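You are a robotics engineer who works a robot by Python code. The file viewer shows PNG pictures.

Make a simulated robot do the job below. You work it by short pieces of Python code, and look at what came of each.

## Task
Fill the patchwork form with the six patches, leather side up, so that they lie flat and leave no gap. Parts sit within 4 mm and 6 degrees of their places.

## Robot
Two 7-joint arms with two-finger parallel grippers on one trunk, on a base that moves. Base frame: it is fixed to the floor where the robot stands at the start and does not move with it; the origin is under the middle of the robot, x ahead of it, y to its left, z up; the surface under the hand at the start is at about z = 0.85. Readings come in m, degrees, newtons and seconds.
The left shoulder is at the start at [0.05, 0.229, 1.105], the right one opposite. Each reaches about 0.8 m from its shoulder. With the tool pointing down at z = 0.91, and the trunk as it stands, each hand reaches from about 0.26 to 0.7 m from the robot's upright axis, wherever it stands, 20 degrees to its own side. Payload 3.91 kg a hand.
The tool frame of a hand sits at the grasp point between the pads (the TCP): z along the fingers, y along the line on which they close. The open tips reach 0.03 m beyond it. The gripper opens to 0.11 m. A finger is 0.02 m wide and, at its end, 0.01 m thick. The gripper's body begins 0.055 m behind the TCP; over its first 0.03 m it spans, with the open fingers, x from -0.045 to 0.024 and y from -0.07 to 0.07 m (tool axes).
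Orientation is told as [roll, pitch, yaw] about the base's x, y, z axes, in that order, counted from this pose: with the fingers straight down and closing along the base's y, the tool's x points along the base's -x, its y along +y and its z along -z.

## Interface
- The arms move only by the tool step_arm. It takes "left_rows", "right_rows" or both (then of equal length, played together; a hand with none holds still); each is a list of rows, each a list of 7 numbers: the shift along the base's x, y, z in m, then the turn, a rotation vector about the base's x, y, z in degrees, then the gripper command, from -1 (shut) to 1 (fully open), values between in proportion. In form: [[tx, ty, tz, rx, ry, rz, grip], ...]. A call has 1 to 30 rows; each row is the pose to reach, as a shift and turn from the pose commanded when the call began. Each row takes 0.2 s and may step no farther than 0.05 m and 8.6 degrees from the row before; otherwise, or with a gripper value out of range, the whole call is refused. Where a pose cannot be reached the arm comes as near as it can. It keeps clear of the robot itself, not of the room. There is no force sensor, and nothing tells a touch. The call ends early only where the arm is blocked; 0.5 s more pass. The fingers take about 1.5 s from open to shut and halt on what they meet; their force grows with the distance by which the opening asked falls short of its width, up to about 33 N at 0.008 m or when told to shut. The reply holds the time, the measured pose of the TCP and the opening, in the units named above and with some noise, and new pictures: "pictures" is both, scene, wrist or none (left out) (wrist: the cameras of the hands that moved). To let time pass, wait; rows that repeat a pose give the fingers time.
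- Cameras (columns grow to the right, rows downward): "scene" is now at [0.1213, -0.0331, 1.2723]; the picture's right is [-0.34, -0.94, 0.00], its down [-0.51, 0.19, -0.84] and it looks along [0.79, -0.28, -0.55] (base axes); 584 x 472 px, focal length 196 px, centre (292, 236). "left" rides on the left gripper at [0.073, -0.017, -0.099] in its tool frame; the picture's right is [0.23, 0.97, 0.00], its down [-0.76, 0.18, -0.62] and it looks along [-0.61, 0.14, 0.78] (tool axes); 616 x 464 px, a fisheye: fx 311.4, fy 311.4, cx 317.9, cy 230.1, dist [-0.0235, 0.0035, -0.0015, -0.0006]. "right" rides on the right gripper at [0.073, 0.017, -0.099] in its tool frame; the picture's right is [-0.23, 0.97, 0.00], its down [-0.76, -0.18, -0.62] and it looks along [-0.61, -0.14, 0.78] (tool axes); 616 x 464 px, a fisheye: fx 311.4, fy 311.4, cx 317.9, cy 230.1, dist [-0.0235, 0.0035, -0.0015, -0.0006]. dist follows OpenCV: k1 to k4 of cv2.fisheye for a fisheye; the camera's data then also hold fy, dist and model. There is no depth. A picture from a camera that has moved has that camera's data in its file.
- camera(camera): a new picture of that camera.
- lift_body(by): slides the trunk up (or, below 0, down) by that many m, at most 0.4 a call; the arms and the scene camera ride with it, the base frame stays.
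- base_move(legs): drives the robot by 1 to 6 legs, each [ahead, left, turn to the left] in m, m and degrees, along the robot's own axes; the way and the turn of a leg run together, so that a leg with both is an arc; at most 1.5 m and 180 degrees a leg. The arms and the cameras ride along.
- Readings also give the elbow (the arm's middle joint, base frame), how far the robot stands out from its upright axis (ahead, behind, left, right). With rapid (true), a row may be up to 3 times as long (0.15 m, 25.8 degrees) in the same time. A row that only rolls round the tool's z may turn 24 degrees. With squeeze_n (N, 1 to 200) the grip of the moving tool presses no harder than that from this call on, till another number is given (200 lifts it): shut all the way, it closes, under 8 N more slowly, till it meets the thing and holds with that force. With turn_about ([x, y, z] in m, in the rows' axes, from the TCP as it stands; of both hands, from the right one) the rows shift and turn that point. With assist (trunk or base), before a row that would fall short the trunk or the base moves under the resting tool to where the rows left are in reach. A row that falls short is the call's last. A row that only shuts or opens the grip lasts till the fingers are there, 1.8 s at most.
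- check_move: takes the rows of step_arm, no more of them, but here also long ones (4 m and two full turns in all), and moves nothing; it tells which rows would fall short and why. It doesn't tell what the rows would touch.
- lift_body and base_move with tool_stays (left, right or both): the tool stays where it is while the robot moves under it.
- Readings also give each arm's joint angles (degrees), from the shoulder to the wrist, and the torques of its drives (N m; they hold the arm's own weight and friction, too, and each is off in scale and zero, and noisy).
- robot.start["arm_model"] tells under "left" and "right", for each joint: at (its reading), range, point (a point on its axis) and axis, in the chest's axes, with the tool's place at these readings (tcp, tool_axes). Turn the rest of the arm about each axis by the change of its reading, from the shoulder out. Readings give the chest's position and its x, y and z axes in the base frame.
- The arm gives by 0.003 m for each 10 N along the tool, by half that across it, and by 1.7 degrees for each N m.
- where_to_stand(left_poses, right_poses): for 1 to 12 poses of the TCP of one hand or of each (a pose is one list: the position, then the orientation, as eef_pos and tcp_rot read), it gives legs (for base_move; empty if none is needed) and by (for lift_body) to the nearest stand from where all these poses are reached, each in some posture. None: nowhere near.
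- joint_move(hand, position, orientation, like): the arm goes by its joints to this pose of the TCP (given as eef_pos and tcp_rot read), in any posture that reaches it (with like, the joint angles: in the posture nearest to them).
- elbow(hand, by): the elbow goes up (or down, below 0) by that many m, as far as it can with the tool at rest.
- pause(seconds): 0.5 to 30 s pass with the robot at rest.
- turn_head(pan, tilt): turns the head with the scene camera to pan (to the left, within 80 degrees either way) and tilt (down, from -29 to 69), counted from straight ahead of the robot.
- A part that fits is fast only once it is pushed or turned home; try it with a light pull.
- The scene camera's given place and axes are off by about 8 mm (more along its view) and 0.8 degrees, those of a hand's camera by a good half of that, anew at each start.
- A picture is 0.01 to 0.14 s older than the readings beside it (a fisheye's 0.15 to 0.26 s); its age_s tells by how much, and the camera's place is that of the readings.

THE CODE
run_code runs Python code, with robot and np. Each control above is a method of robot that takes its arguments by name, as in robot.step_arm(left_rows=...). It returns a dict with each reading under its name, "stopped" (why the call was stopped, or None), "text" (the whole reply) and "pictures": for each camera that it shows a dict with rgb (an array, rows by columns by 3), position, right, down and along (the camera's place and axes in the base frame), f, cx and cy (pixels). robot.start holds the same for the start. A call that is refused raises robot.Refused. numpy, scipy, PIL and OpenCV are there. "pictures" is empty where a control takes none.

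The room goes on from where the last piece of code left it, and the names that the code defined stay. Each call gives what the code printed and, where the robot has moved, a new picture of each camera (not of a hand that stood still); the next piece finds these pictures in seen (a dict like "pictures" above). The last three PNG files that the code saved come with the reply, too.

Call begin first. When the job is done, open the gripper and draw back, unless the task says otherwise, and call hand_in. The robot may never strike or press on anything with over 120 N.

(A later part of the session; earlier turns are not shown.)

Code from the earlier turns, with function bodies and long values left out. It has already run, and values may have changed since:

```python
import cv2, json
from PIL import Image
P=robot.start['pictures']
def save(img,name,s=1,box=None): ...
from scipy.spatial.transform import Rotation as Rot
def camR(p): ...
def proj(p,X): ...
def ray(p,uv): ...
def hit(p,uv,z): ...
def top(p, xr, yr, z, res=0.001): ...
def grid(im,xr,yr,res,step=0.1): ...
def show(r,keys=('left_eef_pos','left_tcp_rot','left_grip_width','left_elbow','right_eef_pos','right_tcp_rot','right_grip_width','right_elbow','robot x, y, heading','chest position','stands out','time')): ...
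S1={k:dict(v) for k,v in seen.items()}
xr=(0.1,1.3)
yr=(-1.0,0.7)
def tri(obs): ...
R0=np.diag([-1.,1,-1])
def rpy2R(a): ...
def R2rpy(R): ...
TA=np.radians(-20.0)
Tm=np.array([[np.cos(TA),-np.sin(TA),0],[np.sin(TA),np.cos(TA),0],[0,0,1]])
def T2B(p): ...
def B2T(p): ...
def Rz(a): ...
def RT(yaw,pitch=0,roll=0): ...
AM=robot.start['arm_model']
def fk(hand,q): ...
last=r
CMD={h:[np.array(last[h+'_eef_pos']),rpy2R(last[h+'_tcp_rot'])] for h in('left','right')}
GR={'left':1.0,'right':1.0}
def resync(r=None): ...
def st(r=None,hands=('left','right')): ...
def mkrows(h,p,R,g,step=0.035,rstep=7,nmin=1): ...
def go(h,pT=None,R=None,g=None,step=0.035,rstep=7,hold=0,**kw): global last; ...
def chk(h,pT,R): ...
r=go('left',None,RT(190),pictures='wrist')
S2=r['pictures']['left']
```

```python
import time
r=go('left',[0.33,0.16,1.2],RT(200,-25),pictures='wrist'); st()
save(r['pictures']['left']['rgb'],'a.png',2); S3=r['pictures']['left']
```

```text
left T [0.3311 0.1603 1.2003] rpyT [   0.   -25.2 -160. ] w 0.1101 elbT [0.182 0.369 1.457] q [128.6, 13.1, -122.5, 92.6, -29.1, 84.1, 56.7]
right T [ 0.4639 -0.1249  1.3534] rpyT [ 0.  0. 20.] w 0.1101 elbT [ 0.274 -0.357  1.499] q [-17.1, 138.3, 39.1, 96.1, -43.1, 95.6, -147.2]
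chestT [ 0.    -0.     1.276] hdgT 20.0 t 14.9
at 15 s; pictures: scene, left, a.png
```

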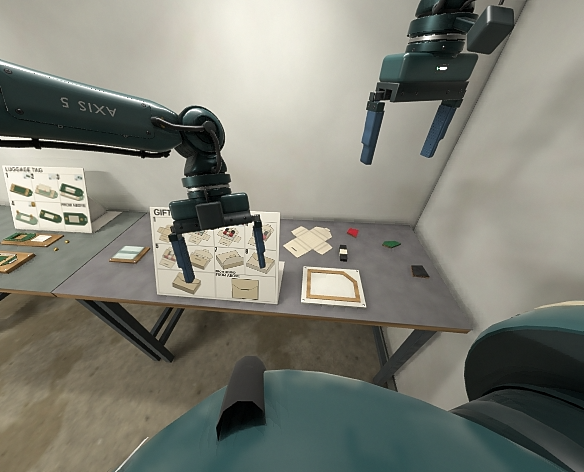

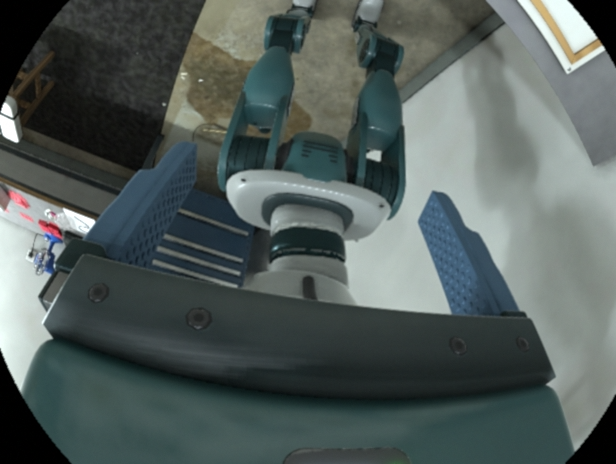

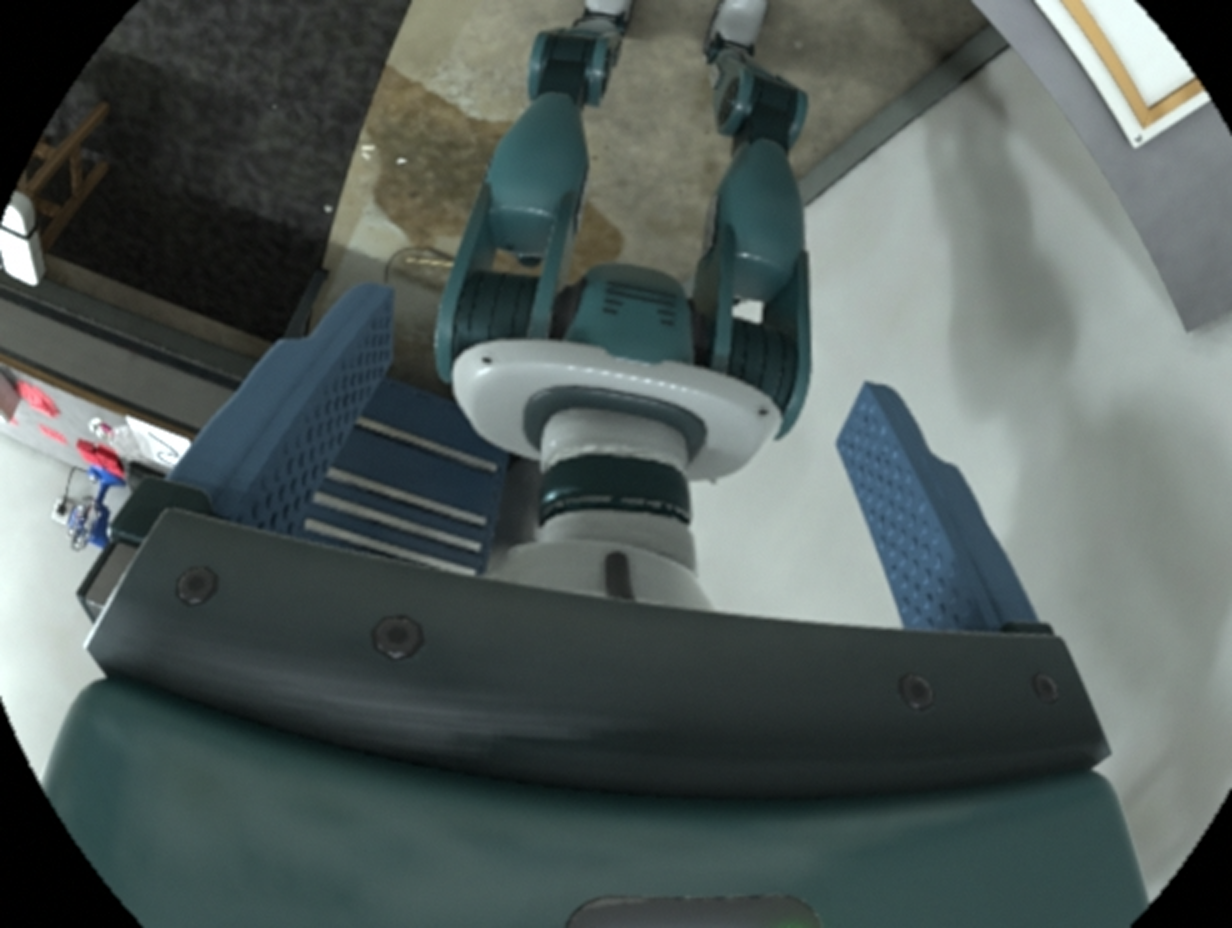

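```python
h2=lambda a,b:(a/2,b/2)
print('screwL',tri([(S2,h2(565,561)),(S3,h2(487,359))]))
print('screwR',tri([(S2,h2(793,559)),(S3,h2(762,411))]))
print('vents',tri([(S2,h2(673,492)),(S3,h2(641,289))]))
print('thighR',tri([(S2,h2(765,455)),(S3,h2(756,257))]))
print('kneeR',tri([(S2,h2(745,315)),(S3,h2(768,100))]))
go('left',[0.40,0.2,1.30],RT(110)); r=go('left',None,RT(10)); st()
```

```text
screwL (array([0.0843, 0.1064, 1.0018]), [array([-4.2, -1.7]), array([4.9, 2.7])])
screwR (array([ 0.0679, -0.1191,  0.9833]), [array([-4.7,  1. ]), array([5.8, 0.3])])
vents (array([ 0.0752, -0.0024,  0.8907]), [array([-3.4, -0.2]), array([4.1, 1.1])])
thighR (array([ 0.0181, -0.1365,  0.7468]), [array([-4. ,  0.5]), array([4.7, 0.6])])
kneeR (array([ 0.2738, -0.0518,  0.8614]), [array([-6. ,  0.5]), array([8.1, 1.4])])
left T [0.4    0.2004 1.2984] rpyT [-0.2 -0.1  9.6] w 0.1101 elbT [0.19  0.404 1.412] q [116.9, 19.4, -87.6, 83.4, -65.6, 103.4, -122.7]
right T [ 0.4638 -0.1249  1.3534] rpyT [ 0.  0. 20.] w 0.1101 elbT [ 0.273 -0.353  1.497] q [-17.1, 138.3, 39.1, 96.0, -43.0, 95.6, -147.3]
chestT [ 0.    -0.     1.276] hdgT 20.0 t 21.6
at 22 s; pictures: scene, left
```

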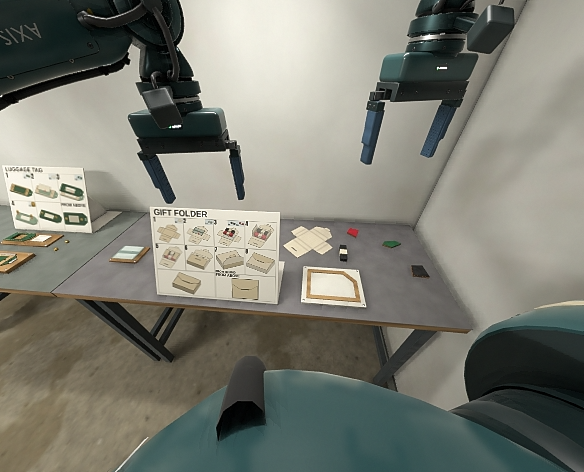

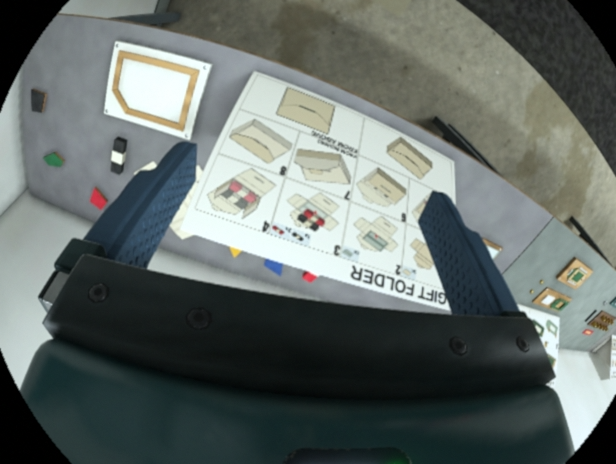

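```python
def base_to(u,v,hd,**kw):
    global last
    x,y,h=last['robot x, y, heading']; d=T2B([u,v,0])[:2]-[x,y]
    d=Rz(-h)[:2,:2]@d; legs=[]
    if np.linalg.norm(d)>0.003: legs.append([float(d[0]),float(d[1]),0.])
    if abs(hd-20-h)>0.5: legs.append([0.,0.,float(hd-20-h)])
    last=robot.base_move(legs=legs,**kw); resync(); st(); print(last['stands out'])
base_to(0.21,0.11,0)
def cam(h,n=1):
    global last
    ims=[]
    for i in range(n):
        r=robot.camera(camera=h); ims.append(r)
    p=dict(r['pictures'][h])
    return p,r
robot.pause(seconds=0.5)
p,r=cam('left'); print(r['text']); save(p['rgb'],'a.png',2)
```

```text
left T [0.6517 0.1607 1.3   ] rpyT [ -0.1  -0.3 -10. ] w 0.1101 elbT [0.524 0.423 1.41 ] q [116.9, 19.4, -87.6, 83.5, -65.6, 103.3, -122.5]
right T [ 0.6015 -0.1688  1.3531] rpyT [0.  0.  0.1] w 0.1101 elbT [ 0.345 -0.317  1.498] q [-17.1, 138.3, 39.1, 96.0, -43.0, 95.6, -147.3]
chestT [0.208 0.108 1.275] hdgT 0.3 t 24.8
[0.491, 0.295, 0.373, 0.501]
taken
at 25 s; pictures: scene, right, left, a.png
```

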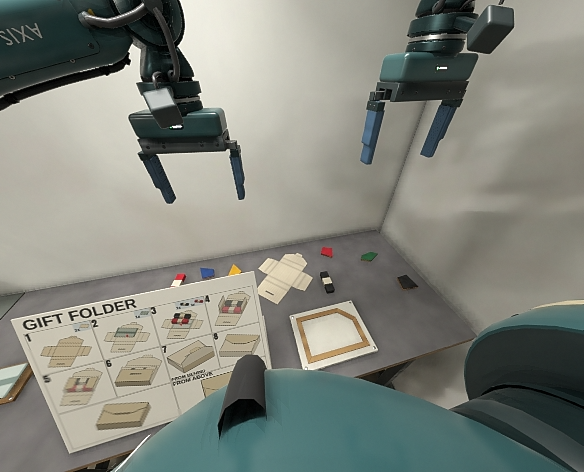

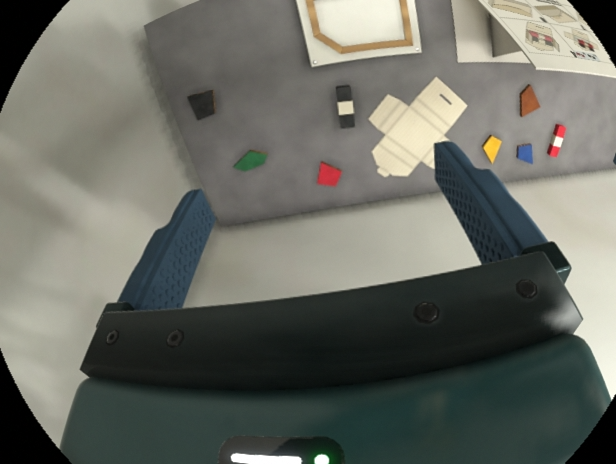

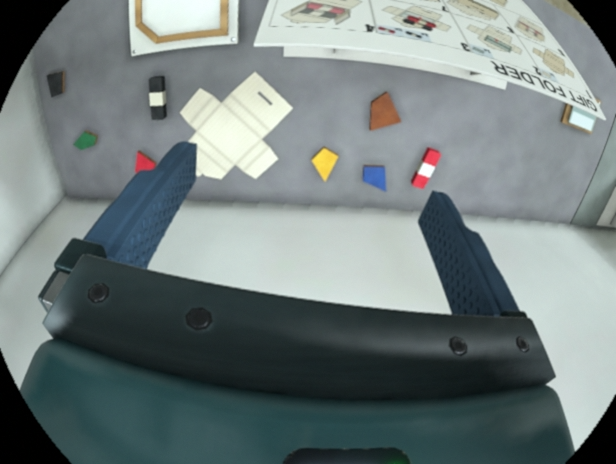

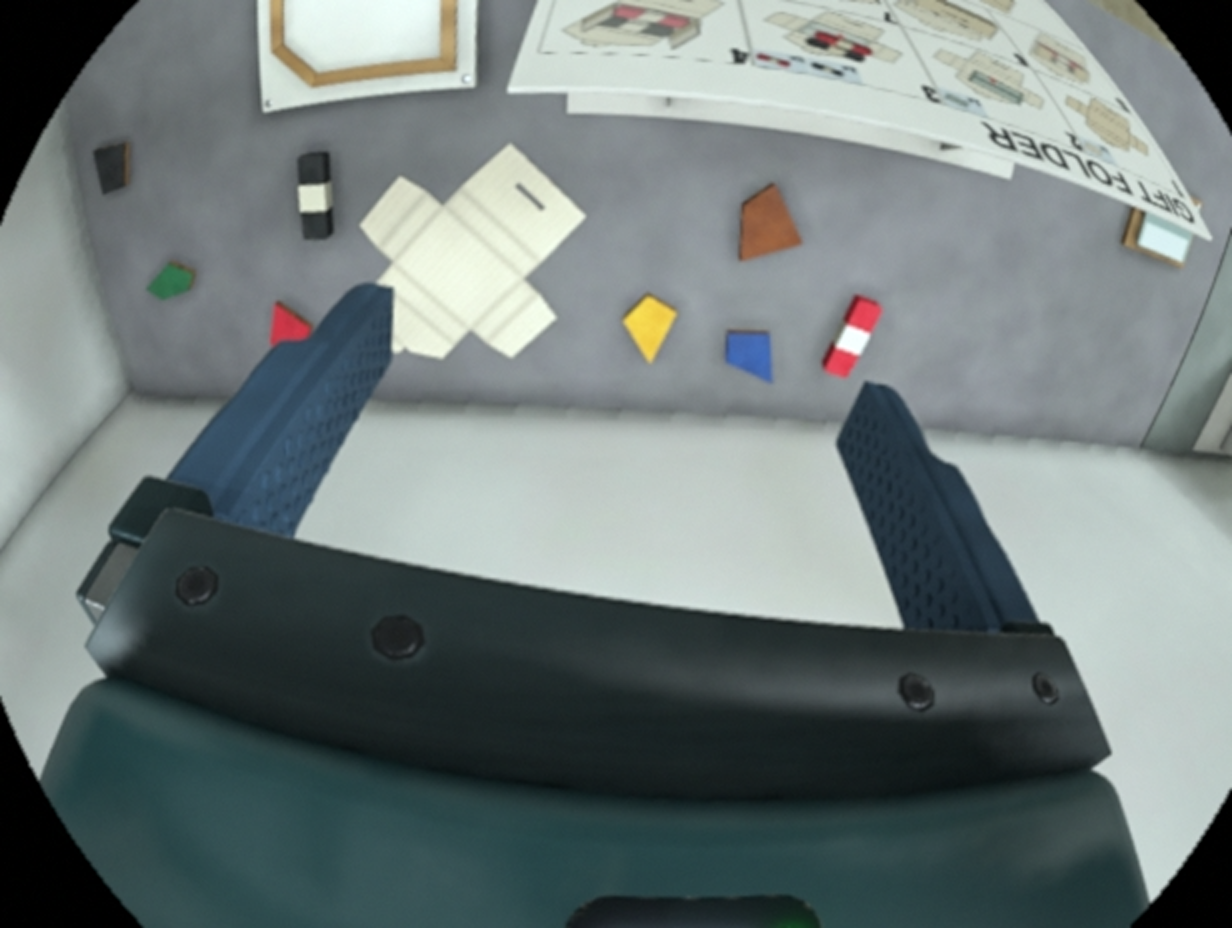

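```python
VIEWS=[]
def snap(h,n=3,wait=0.5,tag=''):
    global last
    ps=[];rs=[]
    rs.append(robot.pause(seconds=wait))
    for i in range(n):
        ps.append(robot.camera(camera=h)['pictures'][h])
    rs.append(robot.pause(seconds=0.5)); last=rs[-1]
    p=dict(ps[-1]); p['rgb']=np.mean([q['rgb'] for q in ps],0).round().astype(np.uint8)
    p['position']=np.mean([q['position'] for q in ps],0)
    U,_,Vt=np.linalg.svd(np.mean([camR(q) for q in ps],0)); Rm=U@Vt
    p['right'],p['down'],p['along']=Rm
    p['spread']=np.std([q['position'] for q in ps],0)
    p['hand']=h;p['tag']=tag
    if h!='scene':
        p['tcp']=np.mean([r[h+'_eef_pos'] for r in rs],0); p['R']=rpy2R(rs[-1][h+'_tcp_rot']); p['cmd']=[CMD[h][0].copy(),CMD[h][1].copy()]; p['w']=rs[-1][h+'_grip_width']
    VIEWS.append(p); return p
FC=np.array([0.545,-0.078])
print(chk('right',[0.53,-0.075,0.99],RT(-15)))
go('right',[0.53,-0.10,1.15],RT(-15)); st(hands=['right'])
go('right',[0.53,-0.075,0.99],RT(-15)); st(hands=['right'])
p=snap('right',tag='form'); print(p['spread'],p['tcp']-p['cmd'][0], p['R'].T@(p['position']-p['tcp'])); save(p['rgb'],'a.png',2)
```

```text
every row is in reach
right T [ 0.5292 -0.0989  1.1501] rpyT [ -0.   -0.1 -15. ] w 0.1101 elbT [ 0.383 -0.33   1.472] q [-28.5, 135.9, 35.0, 133.4, -61.2, 62.4, -103.4]
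chestT [0.208 0.108 1.276] hdgT 0.3 t 27.1
right T [ 0.5289 -0.0747  0.9901] rpyT [  0.    0.  -15.1] w 0.1101 elbT [ 0.493 -0.297  1.379] q [-62.5, 143.1, 36.5, 130.9, -96.3, 49.1, -78.9]
chestT [0.208 0.109 1.275] hdgT 0.3 t 28.5
[0. 0. 0.] [-0.00118558  0.00054762  0.0003    ] [ 0.07394745  0.01841418 -0.10075874]
at 29 s; pictures: scene, right, a.png
```

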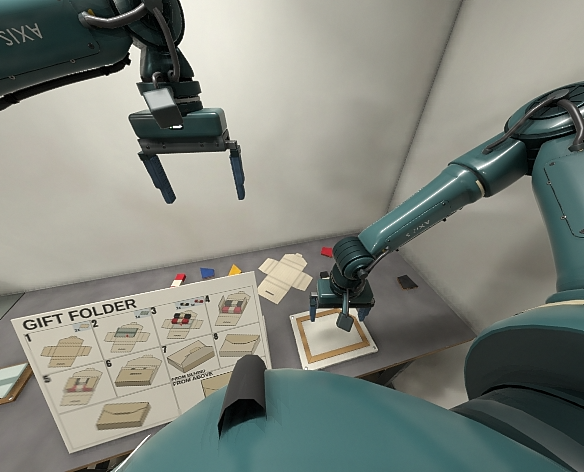

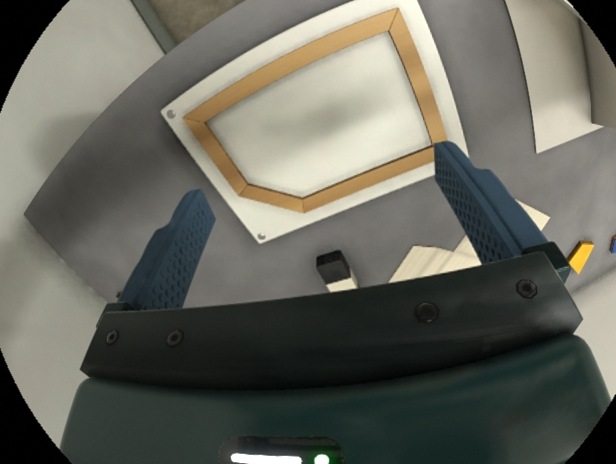

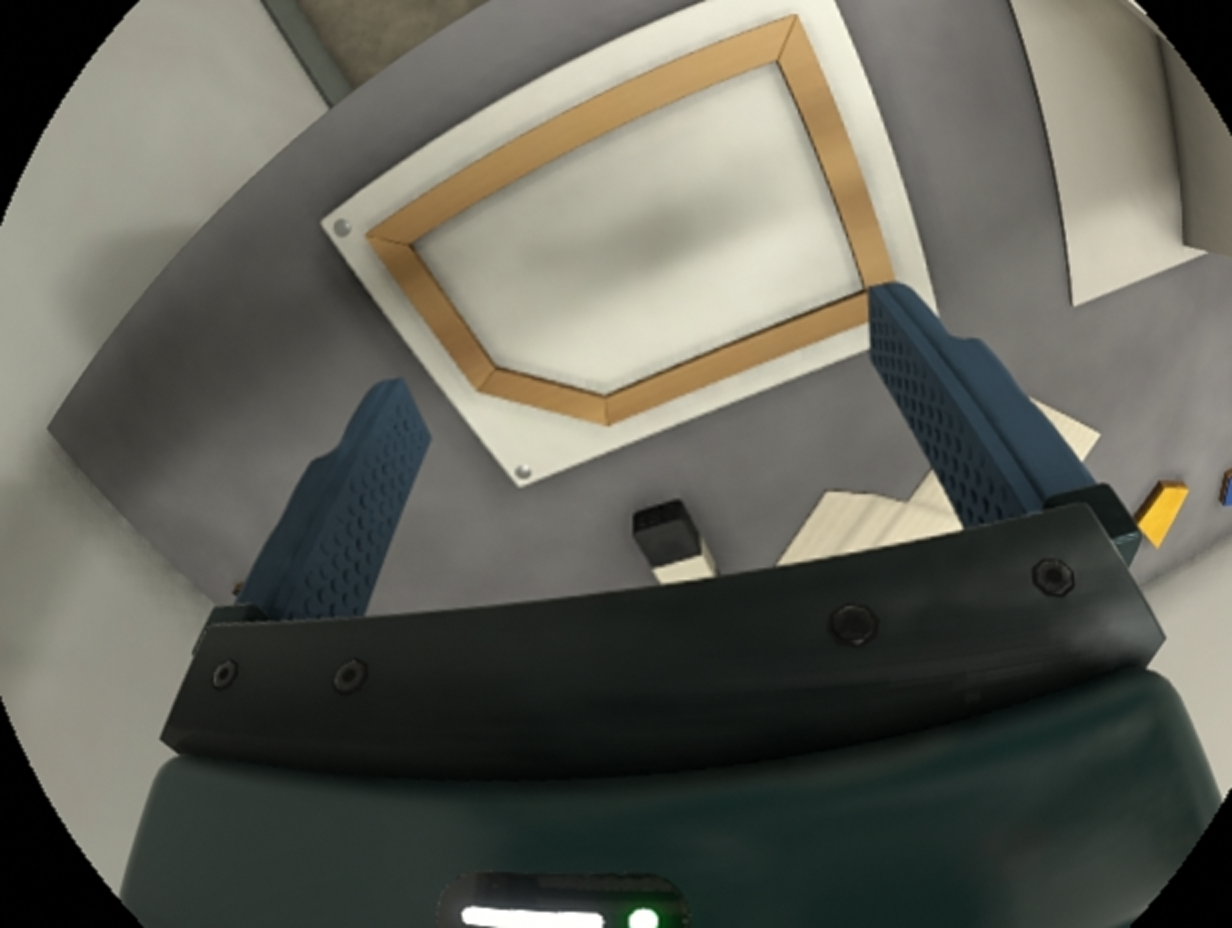

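```python
for i in range(4):
    r=robot.pause(seconds=0.5); q=robot.camera(camera='right')['pictures']['right']
    print(r['right_eef_pos'],r['right_tcp_rot'],q['position'],q['along'],np.abs(q['rgb'].astype(int)-p['rgb']).mean())
def fdir(y): return np.array([np.cos(np.radians(y)),np.sin(np.radians(y))])
for yaw,z,back in((0,1.02,0.02),(-50,1.02,0.02),(-100,1.0,0.015),(-150,1.0,0.015),(-190,0.98,0.02),(-240,1.02,0.02)):
    c=FC-back*fdir(yaw)
    go('right',[*c,z],RT(yaw)); st(hands=['right']); snap('right',n=1,tag='form')
def sheet(ims,name,cols=3,s=1):
    ims=[cv2.resize(np.ascontiguousarray(i),None,fx=s,fy=s,interpolation=cv2.INTER_CUBIC) for i in ims]
    H=max(i.shape[0] for i in ims);W=max(i.shape[1] for i in ims); rows=-(-len(ims)//cols)
    o=np.zeros((H*rows,W*cols,3),np.uint8)
    for k,i in enumerate(ims): o[k//cols*H:k//cols*H+i.shape[0],k%cols*W:k%cols*W+i.shape[1]]=i
    Image.fromarray(o).save(name)
sheet([v['rgb'][:320] for v in VIEWS[1:]],'a.png',2,1.3)
```

```text
[0.4712, -0.2512, 0.9903] [0.0, -0.2, -35.0] [ 0.4209 -0.1936  1.0908] [ 0.418  -0.4661 -0.7798] 2.5879398977459322
[0.4712, -0.2512, 0.9903] [0.0, -0.2, -35.0] [ 0.4209 -0.1936  1.0908] [ 0.418  -0.4661 -0.7798] 3.9926423253470666
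[0.4712, -0.2512, 0.9903] [0.0, -0.2, -35.0] [ 0.4209 -0.1936  1.0908] [ 0.418  -0.4661 -0.7798] 0.9253211766681594
[0.4712, -0.2512, 0.9903] [0.0, -0.2, -35.0] [ 0.4209 -0.1936  1.0908] [ 0.418  -0.4661 -0.7798] 13.571197660098521
right T [ 0.5242 -0.0772  1.0207] rpyT [ 0.1 -0.2  0.2] w 0.1101 elbT [ 0.474 -0.306  1.402] q [-56.4, 140.9, 36.7, 134.0, -90.9, 51.0, -97.2]
chestT [0.208 0.108 1.275] hdgT 0.3 t 32.5
right T [ 0.5328 -0.0619  1.0214] rpyT [ -0.1   0.  -50.1] w 0.1101 elbT [ 0.486 -0.288  1.4  ] q [-57.8, 144.5, 39.2, 131.5, -88.5, 51.0, -46.2]
chestT [0.21  0.109 1.274] hdgT 0.3 t 35.5
right T [ 0.5475 -0.0612  0.9996] rpyT [   0.    -0.3 -100. ] w 0.1101 elbT [ 0.499 -0.283  1.386] q [-61.4, 146.3, 38.2, 127.2, -90.1, 49.0, 2.7]
chestT [0.21  0.109 1.274] hdgT 0.3 t 38.5
right T [ 0.559  -0.0692  1.001 ] rpyT [  -0.2   -0.2 -150. ] w 0.1101 elbT [ 0.495 -0.29   1.382] q [-61.6, 144.4, 38.6, 125.3, -88.4, 50.0, 48.5]
chestT [0.21  0.109 1.274] hdgT 0.3 t 41.5
right T [ 0.5647 -0.0802  0.9805] rpyT [1.0e-01 1.0e-01 1.7e+02] w 0.1101 elbT [ 0.496 -0.293  1.368] q [-64.4, 143.7, 36.8, 123.1, -91.7, 48.2, 87.7]
chestT [0.21  0.109 1.274] hdgT 0.3 t 44.2
right T [ 0.5544 -0.0953  1.0211] rpyT [-1.000e-01 -2.000e-01  1.198e+02] w 0.1101 elbT [ 0.468 -0.317  1.395] q [-56.3, 138.6, 36.1, 127.9, -86.4, 51.9, 133.6]
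chestT [0.21  0.109 1.274] hdgT 0.3 t 47.2
at 48 s; pictures: scene, right, a.png
```

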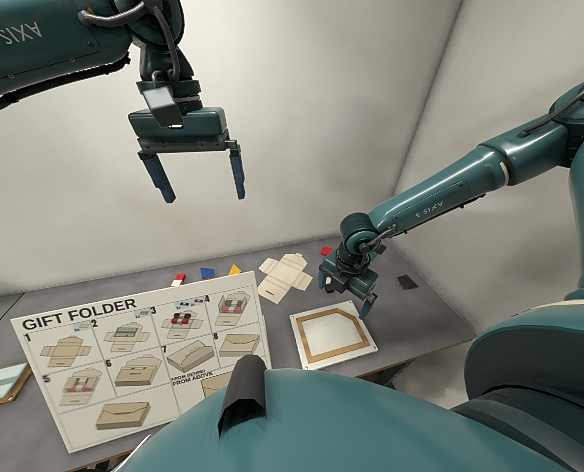

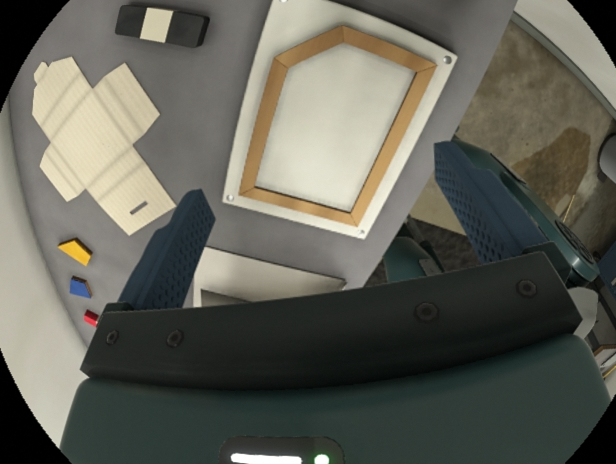

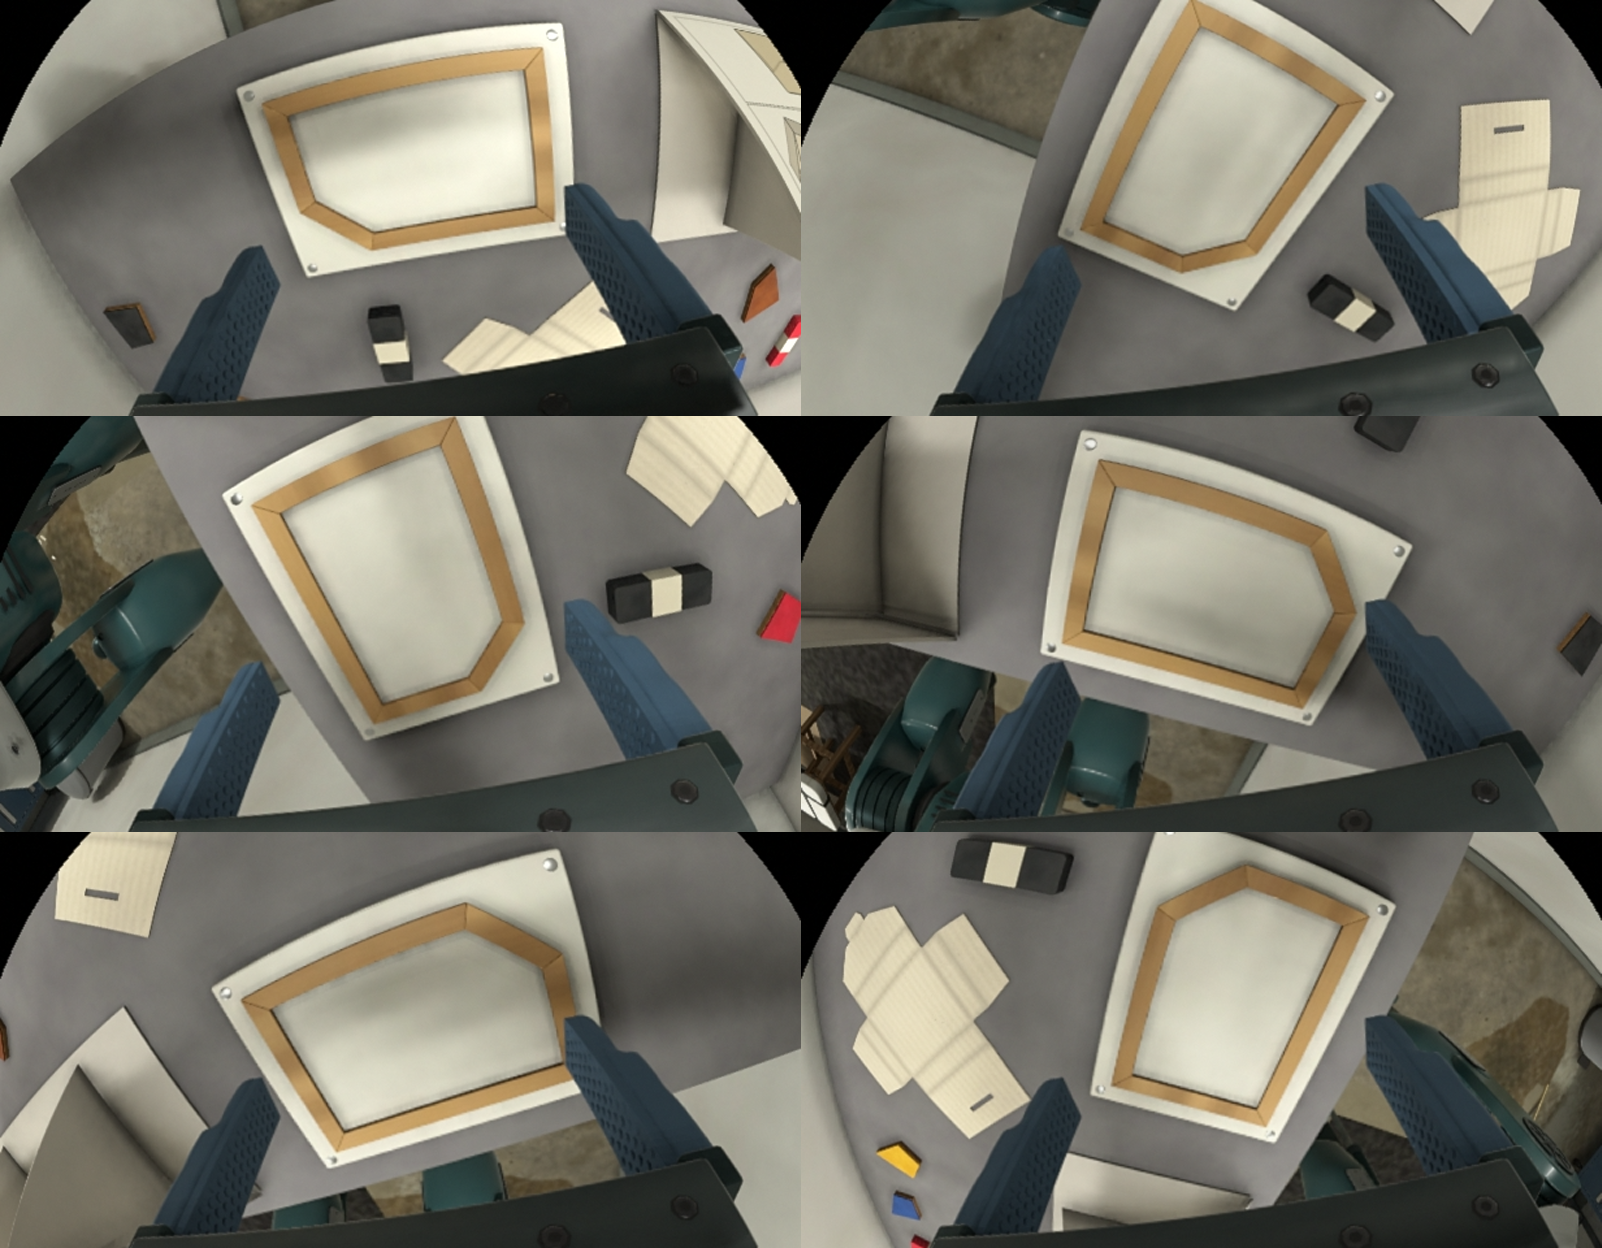

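```python
go('right',[0.56,-0.08,0.97],RT(-180)); 
go('right',[0.55,-0.10,0.915],RT(-150)); st(hands=['right']); p=snap('right',tag='form')
save(p['rgb'],'a.png',3,(100,0,560,300))
go('right',[0.53,-0.07,0.915],RT(-60)); st(hands=['right']); p=snap('right',tag='form')
save(p['rgb'],'b.png',3,(100,0,560,300))
```

```text
!! None 0.0354
time: 51.2
left_eef_pos: [0.6675, -0.0719, 1.2997]
left_tcp_rot: [-0.1, -0.3, -30.0]
left_grip_width: 0.1101
left_joint angles: [116.9, 19.4, -87.7, 83.6, -65.6, 103.2, -122.5]
left_joint torques: [13.13, 1.19, 5.46, -2.36, 0.12, 0.03, 0.01]
left_elbow: [0.6359, 0.2153, 1.407]
right_eef_pos: [0.492, -0.2734, 0.948]
right_tcp_rot: [0.0, 0.1, 171.8]
right_grip_width: 0.1101
right_joint angles: [-67.
Traceback (most recent call last):
  File "code12", line 3, in <module>
    go('right',[0.55,-0.10,0.915],RT(-150)); st(hands=['right']); p=snap('right',tag='form')
    ~~^^^^^^^^^^^^^^^^^^^^^^^^^^^^^^^^^^^^^
  File "code5", line 47, in go
    print('!!',r['stopped'],round(err,4)); print(r['text'][:400]); CMD[h]=[np.array(r[h+'_eef_pos']),rpy2R(r[h+'_tcp_rot'])]; raise RuntimeError('move fell short')
                                                                                                                              ^^^^^^^^^^^^^^^^^^^^^^^^^^^^^^^^^^^^^
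RuntimeError: move fell short
at 51 s; pictures: scene, right
```

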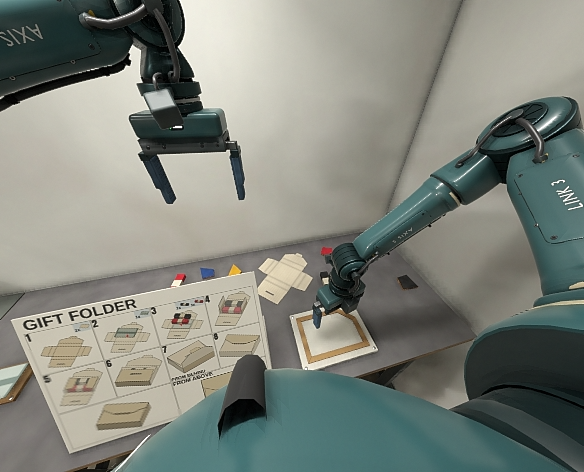

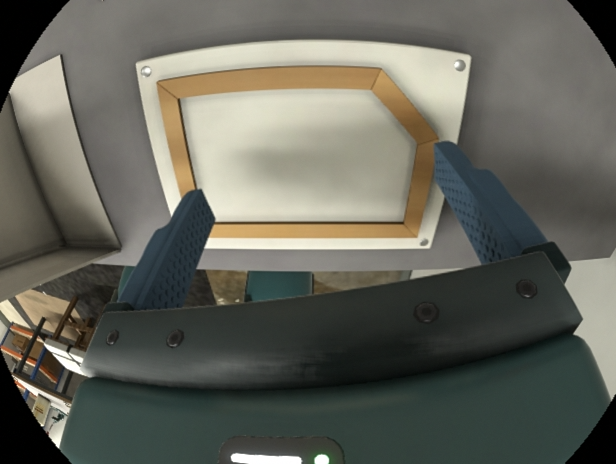

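```python
print(last['text'])
from scipy.optimize import least_squares
def chestpose(r=None):
    r=r or last
    return np.array(r['chest position']),np.array(r['chest axes']).T
def ik_all(h,pT,R,cp=None,n=40,seed=0):
    c,Rc=cp or chestpose(); p=Rc.T@(T2B(pT)-c); Rt=Rc.T@R
    rg=np.array(AM[h]['range']); rng=np.random.default_rng(seed); out=[]
    def f(q):
        t,Rr,_,_=fk(h,q); return np.r_[(t-p)*5,Rot.from_matrix(Rr@Rt.T).as_rotvec()]
    for i in range(n):
        s=least_squares(f,rng.uniform(rg[:,0],rg[:,1]),bounds=(rg[:,0],rg[:,1]),max_nfev=60,x_scale=50)
        if s.cost<1e-7:
            q=s.x; _,_,pts,_=fk(h,q); out.append((np.min(np.minimum(q-rg[:,0],rg[:,1]-q)),q.round(0),B2T(Rc@pts[3]+c).round(3)))
    out.sort(key=lambda a:-a[0]); return out
for o in ik_all('right',[0.545,-0.08,0.89],RT(-150),n=25): print(round(o[0]),o[1],o[2])
```

```text
time: 51.2
left_eef_pos: [0.6675, -0.0719, 1.2997]
left_tcp_rot: [-0.1, -0.3, -30.0]
left_grip_width: 0.1101
left_joint angles: [116.9, 19.4, -87.7, 83.6, -65.6, 103.2, -122.5]
left_joint torques: [13.13, 1.19, 5.46, -2.36, 0.12, 0.03, 0.01]
left_elbow: [0.6359, 0.2153, 1.407]
right_eef_pos: [0.492, -0.2734, 0.948]
right_tcp_rot: [0.0, 0.1, 171.8]
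right_grip_width: 0.1101
right_joint angles: [-67.1, 146.1, 31.7, 122.8, -97.9, 42.4, 70.5]
right_joint torques: [10.65, 0.68, 3.28, 0.99, 0.0, 0.08, 0.05]
right_elbow: [0.3794, -0.4411, 1.3623]
right hand out of reach, approached as far as the arm can: row 3 (row 3: joint 1, 2 at its end (1 is at the shoulder); short by 0.013 m and 6.0 degrees)
right joints allow a turn about the tool's z of: [100.0, -240.0]
trunk travel left (down, up): [-0.495, 0.008]
robot x, y, heading: [0.2344, 0.0331, -19.7]
stands out: [0.491, 0.295, 0.374, 0.464]
chest position: [0.2325, 0.0318, 1.2756]
chest axes: [[0.9403, -0.3402, 0.0], [0.3402, 0.9403, 0.0002], [-0.0001, -0.0002, 1.0]]
head pan, tilt: [-15.0, 40.0]
26 [  38.   49.  -69.  118. -128.   87.   34.] [ 0.398 -0.341  1.109]
26 [  42.   50.  -73.  118. -126.   85.   35.] [ 0.406 -0.344  1.119]
26 [  41.   50.  -72.  118.   53.  -85. -145.] [ 0.404 -0.343  1.116]
26 [  40.   50.  -72.  118.   53.  -86. -145.] [ 0.403 -0.343  1.115]
24 [  30.   46.  -60.  118. -131.   91.   30.] [ 0.381 -0.332  1.085]
11 [  93.   40. -136.  118. -111.   51.   55.] [ 0.507 -0.306  1.275]
7 [  96.   37. -140.  118. -111.   47.   57.] [ 0.514 -0.295  1.288]
3 [  -2.  -20.    6.  118.  -22. -112.  135.] [ 0.268 -0.013  0.984]
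0 [   1.   11.  -15.  118.   12. -115.  171.] [ 0.282 -0.176  0.971]
at 51 s; pictures: none, as the robot has not moved
```

```python
p=snap('right',tag='form')
go('right',[0.56,-0.10,1.10],RT(-170)); go('right',[0.60,-0.15,1.30],RT(-150)); st()
base_to(0.06,0.27,0)
for o in ik_all('right',[0.46,0.0,1.30],RT(-150),n=25): print(round(o[0]),o[1],o[2])
```

```text
left T [0.652  0.1608 1.2999] rpyT [ -0.1  -0.3 -10. ] w 0.1101 elbT [0.525 0.422 1.411] q [116.9, 19.4, -87.7, 83.5, -65.6, 103.3, -122.5]
right T [ 0.6004 -0.1497  1.3029] rpyT [  -0.2    0.  -149.8] w 0.1101 elbT [ 0.374 -0.345  1.456] q [-29.2, 130.8, 52.7, 104.1, -52.1, 94.8, 13.5]
chestT [0.208 0.109 1.275] hdgT 0.3 t 55.3
left T [0.5055 0.3197 1.3001] rpyT [ -0.2  -0.3 -10. ] w 0.1101 elbT [0.377 0.579 1.411] q [116.9, 19.4, -87.7, 83.5, -65.6, 103.3, -122.5]
right T [0.4539 0.0094 1.3035] rpyT [-1.000e-01  0.000e+00 -1.499e+02] w 0.1101 elbT [ 0.227 -0.188  1.453] q [-29.2, 130.9, 52.6, 104.1, -52.2, 94.7, 13.7]
chestT [0.062 0.267 1.275] hdgT 0.2 t 57.6
[0.491, 0.295, 0.374, 0.526]
17 [ 145.   52. -121.  103.  -56.   98.   15.] [ 0.238 -0.195  1.437]
5 [123.  56. -91. 103. -65. 110.  22.] [ 0.273 -0.207  1.377]
2 [118.  56. -85. 103. -67. 113.  23.] [ 0.28  -0.207  1.366]
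0 [ -23.  135.   41.  103.  132.  -90. -172.] [ 0.214 -0.173  1.479]
at 58 s; pictures: scene, right, left
```

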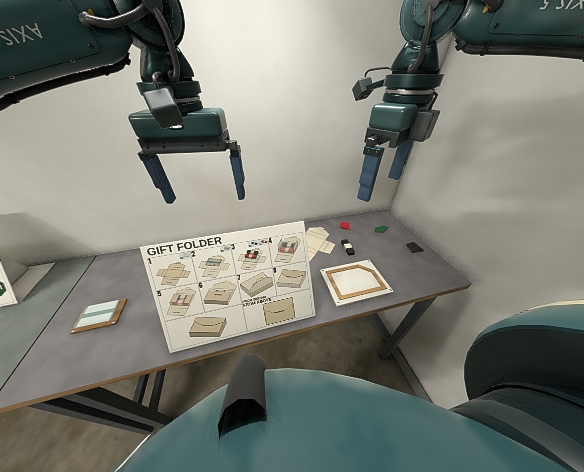

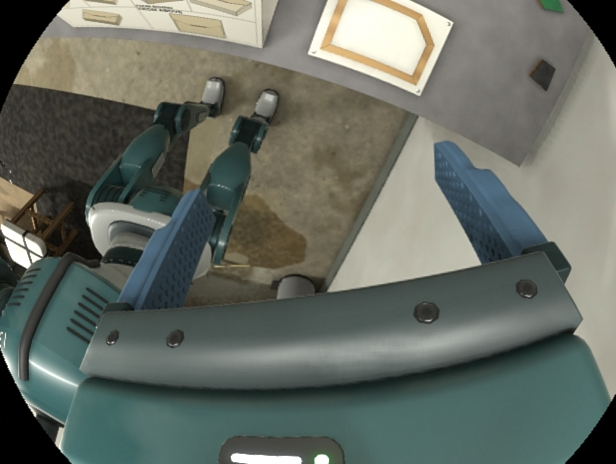

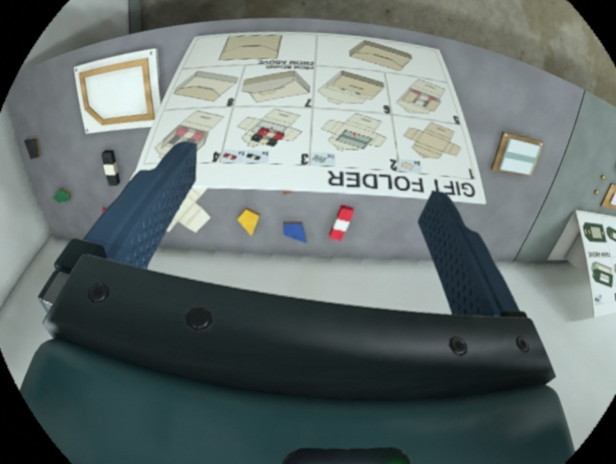

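```python
def simpath(h,q0,q1,n=8):
    c,Rc=chestpose()
    for s in np.linspace(0,1,n+1):
        q=np.array(q0)*(1-s)+np.array(q1)*s; t,R,pts,_=fk(h,q)
        print(B2T(Rc@t+c).round(2),B2T(Rc@pts[5]+c).round(2),B2T(Rc@pts[3]+c).round(2))
sol=ik_all('right',[0.42,-0.10,1.24],RT(-150),n=25)
for o in sol: print(round(o[0]),o[1],o[2])
simpath('right',last['right_joint angles'],sol[0][1])
```

```text
13 [ 152.   74. -130.  113.  -69.  102.    6.] [ 0.173 -0.255  1.358]
10 [ -1. 137.   1. 113. -45.  73. -13.] [ 0.137 -0.172  1.503]
9 [ 138.   76. -114.  113.  -71.  106.    7.] [ 0.181 -0.258  1.339]
1 [ 151.  -22.  130.  113. -141.  -68.   90.] [0.265 0.14  1.526]
1 [150. -22. 129. 113.  39.  69. -90.] [0.268 0.142 1.523]
0 [164.  -7. 147. 113.  17.  59. -70.] [0.211 0.066 1.568]
0 [101.  77. -72. 113. -76. 115.  10.] [ 0.201 -0.259  1.299]
[0.45 0.01 1.3 ] [0.45 0.01 1.49] [ 0.23 -0.19  1.46]
[ 0.43 -0.09  1.32] [ 0.41 -0.08  1.51] [ 0.15 -0.21  1.45]
[ 0.39 -0.15  1.31] [ 0.37 -0.16  1.5 ] [ 0.09 -0.24  1.42]
[ 0.37 -0.18  1.28] [ 0.35 -0.22  1.46] [ 0.07 -0.26  1.36]
[ 0.38 -0.17  1.24] [ 0.35 -0.23  1.42] [ 0.07 -0.27  1.32]
[ 0.39 -0.15  1.22] [ 0.38 -0.21  1.4 ] [ 0.1  -0.27  1.29]
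[ 0.41 -0.11  1.21] [ 0.4  -0.17  1.39] [ 0.14 -0.27  1.29]
[ 0.42 -0.09  1.22] [ 0.42 -0.13  1.41] [ 0.17 -0.27  1.31]
[ 0.42 -0.1   1.24] [ 0.42 -0.1   1.43] [ 0.17 -0.26  1.36]
at 58 s; pictures: none, as the robot has not moved
```

```python
last=robot.joint_move(hand='right',position=[float(x) for x in T2B([0.43,-0.05,1.24])],orientation=[float(x) for x in R2rpy(RT(-150))],like=[140,62,-120,115,-65,100,10])
resync(); CMD['right']=[T2B([0.43,-0.05,1.24]),RT(-150)]; st()
```

```text
left T [0.5054 0.3196 1.3002] rpyT [ -0.2  -0.3 -10. ] w 0.1101 elbT [0.376 0.581 1.41 ] q [117.2, 19.3, -87.8, 83.3, -65.4, 103.3, -122.6]
right T [ 0.4302 -0.0495  1.2392] rpyT [-0.000e+00  1.000e-01 -1.501e+02] w 0.1101 elbT [ 0.207 -0.243  1.368] q [137.7, 68.2, -115.4, 114.4, -66.8, 100.7, 14.8]
chestT [0.062 0.267 1.274] hdgT 0.2 t 63.5
at 64 s; pictures: scene, right
```

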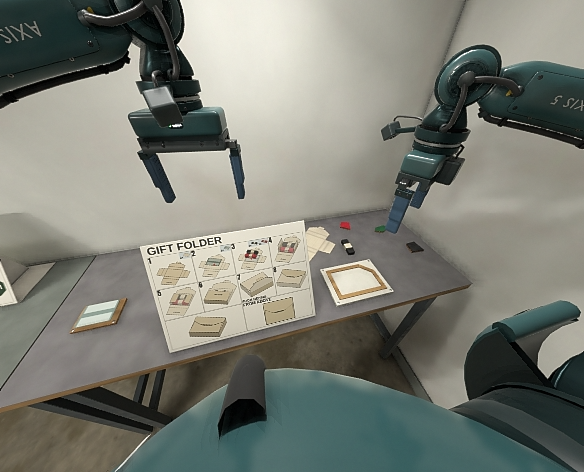

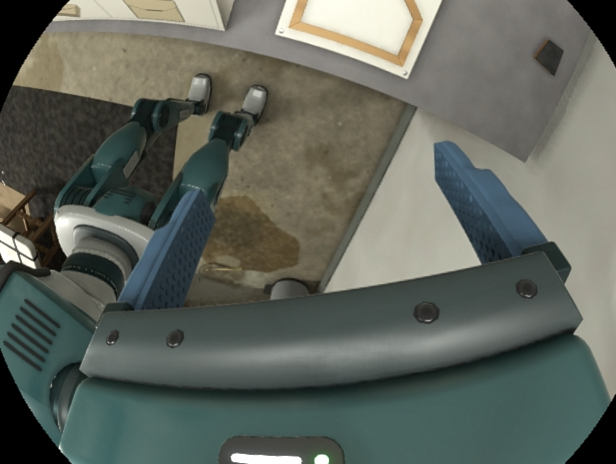

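```python
print(len(VIEWS))
save(VIEWS[7]['rgb'],'a.png',8,(340,40,480,160))
save(VIEWS[7]['rgb'],'b.png',8,(320,160,460,280))
Tm_=Tm
def topT(p,ur,vr,z,res=0.0002):
    us=np.arange(ur[1],ur[0],-res); vs=np.arange(vr[1],vr[0],-res)
    U,V=np.meshgrid(us,vs,indexing='ij')
    uv=proj(p,T2B(np.stack([U,V,np.full_like(U,z)],-1))).astype(np.float32)
    return cv2.remap(p['rgb'],uv[...,0],uv[...,1],cv2.INTER_CUBIC)
ur=(0.44,0.65);vr=(-0.22,0.06)
sheet([grid(topT(v,ur,vr,0.862,0.0005),ur,vr,0.0005,0.05) for v in VIEWS],'c.png',3)
```

```text
8
at 64 s; pictures: a.png, b.png, c.png
```

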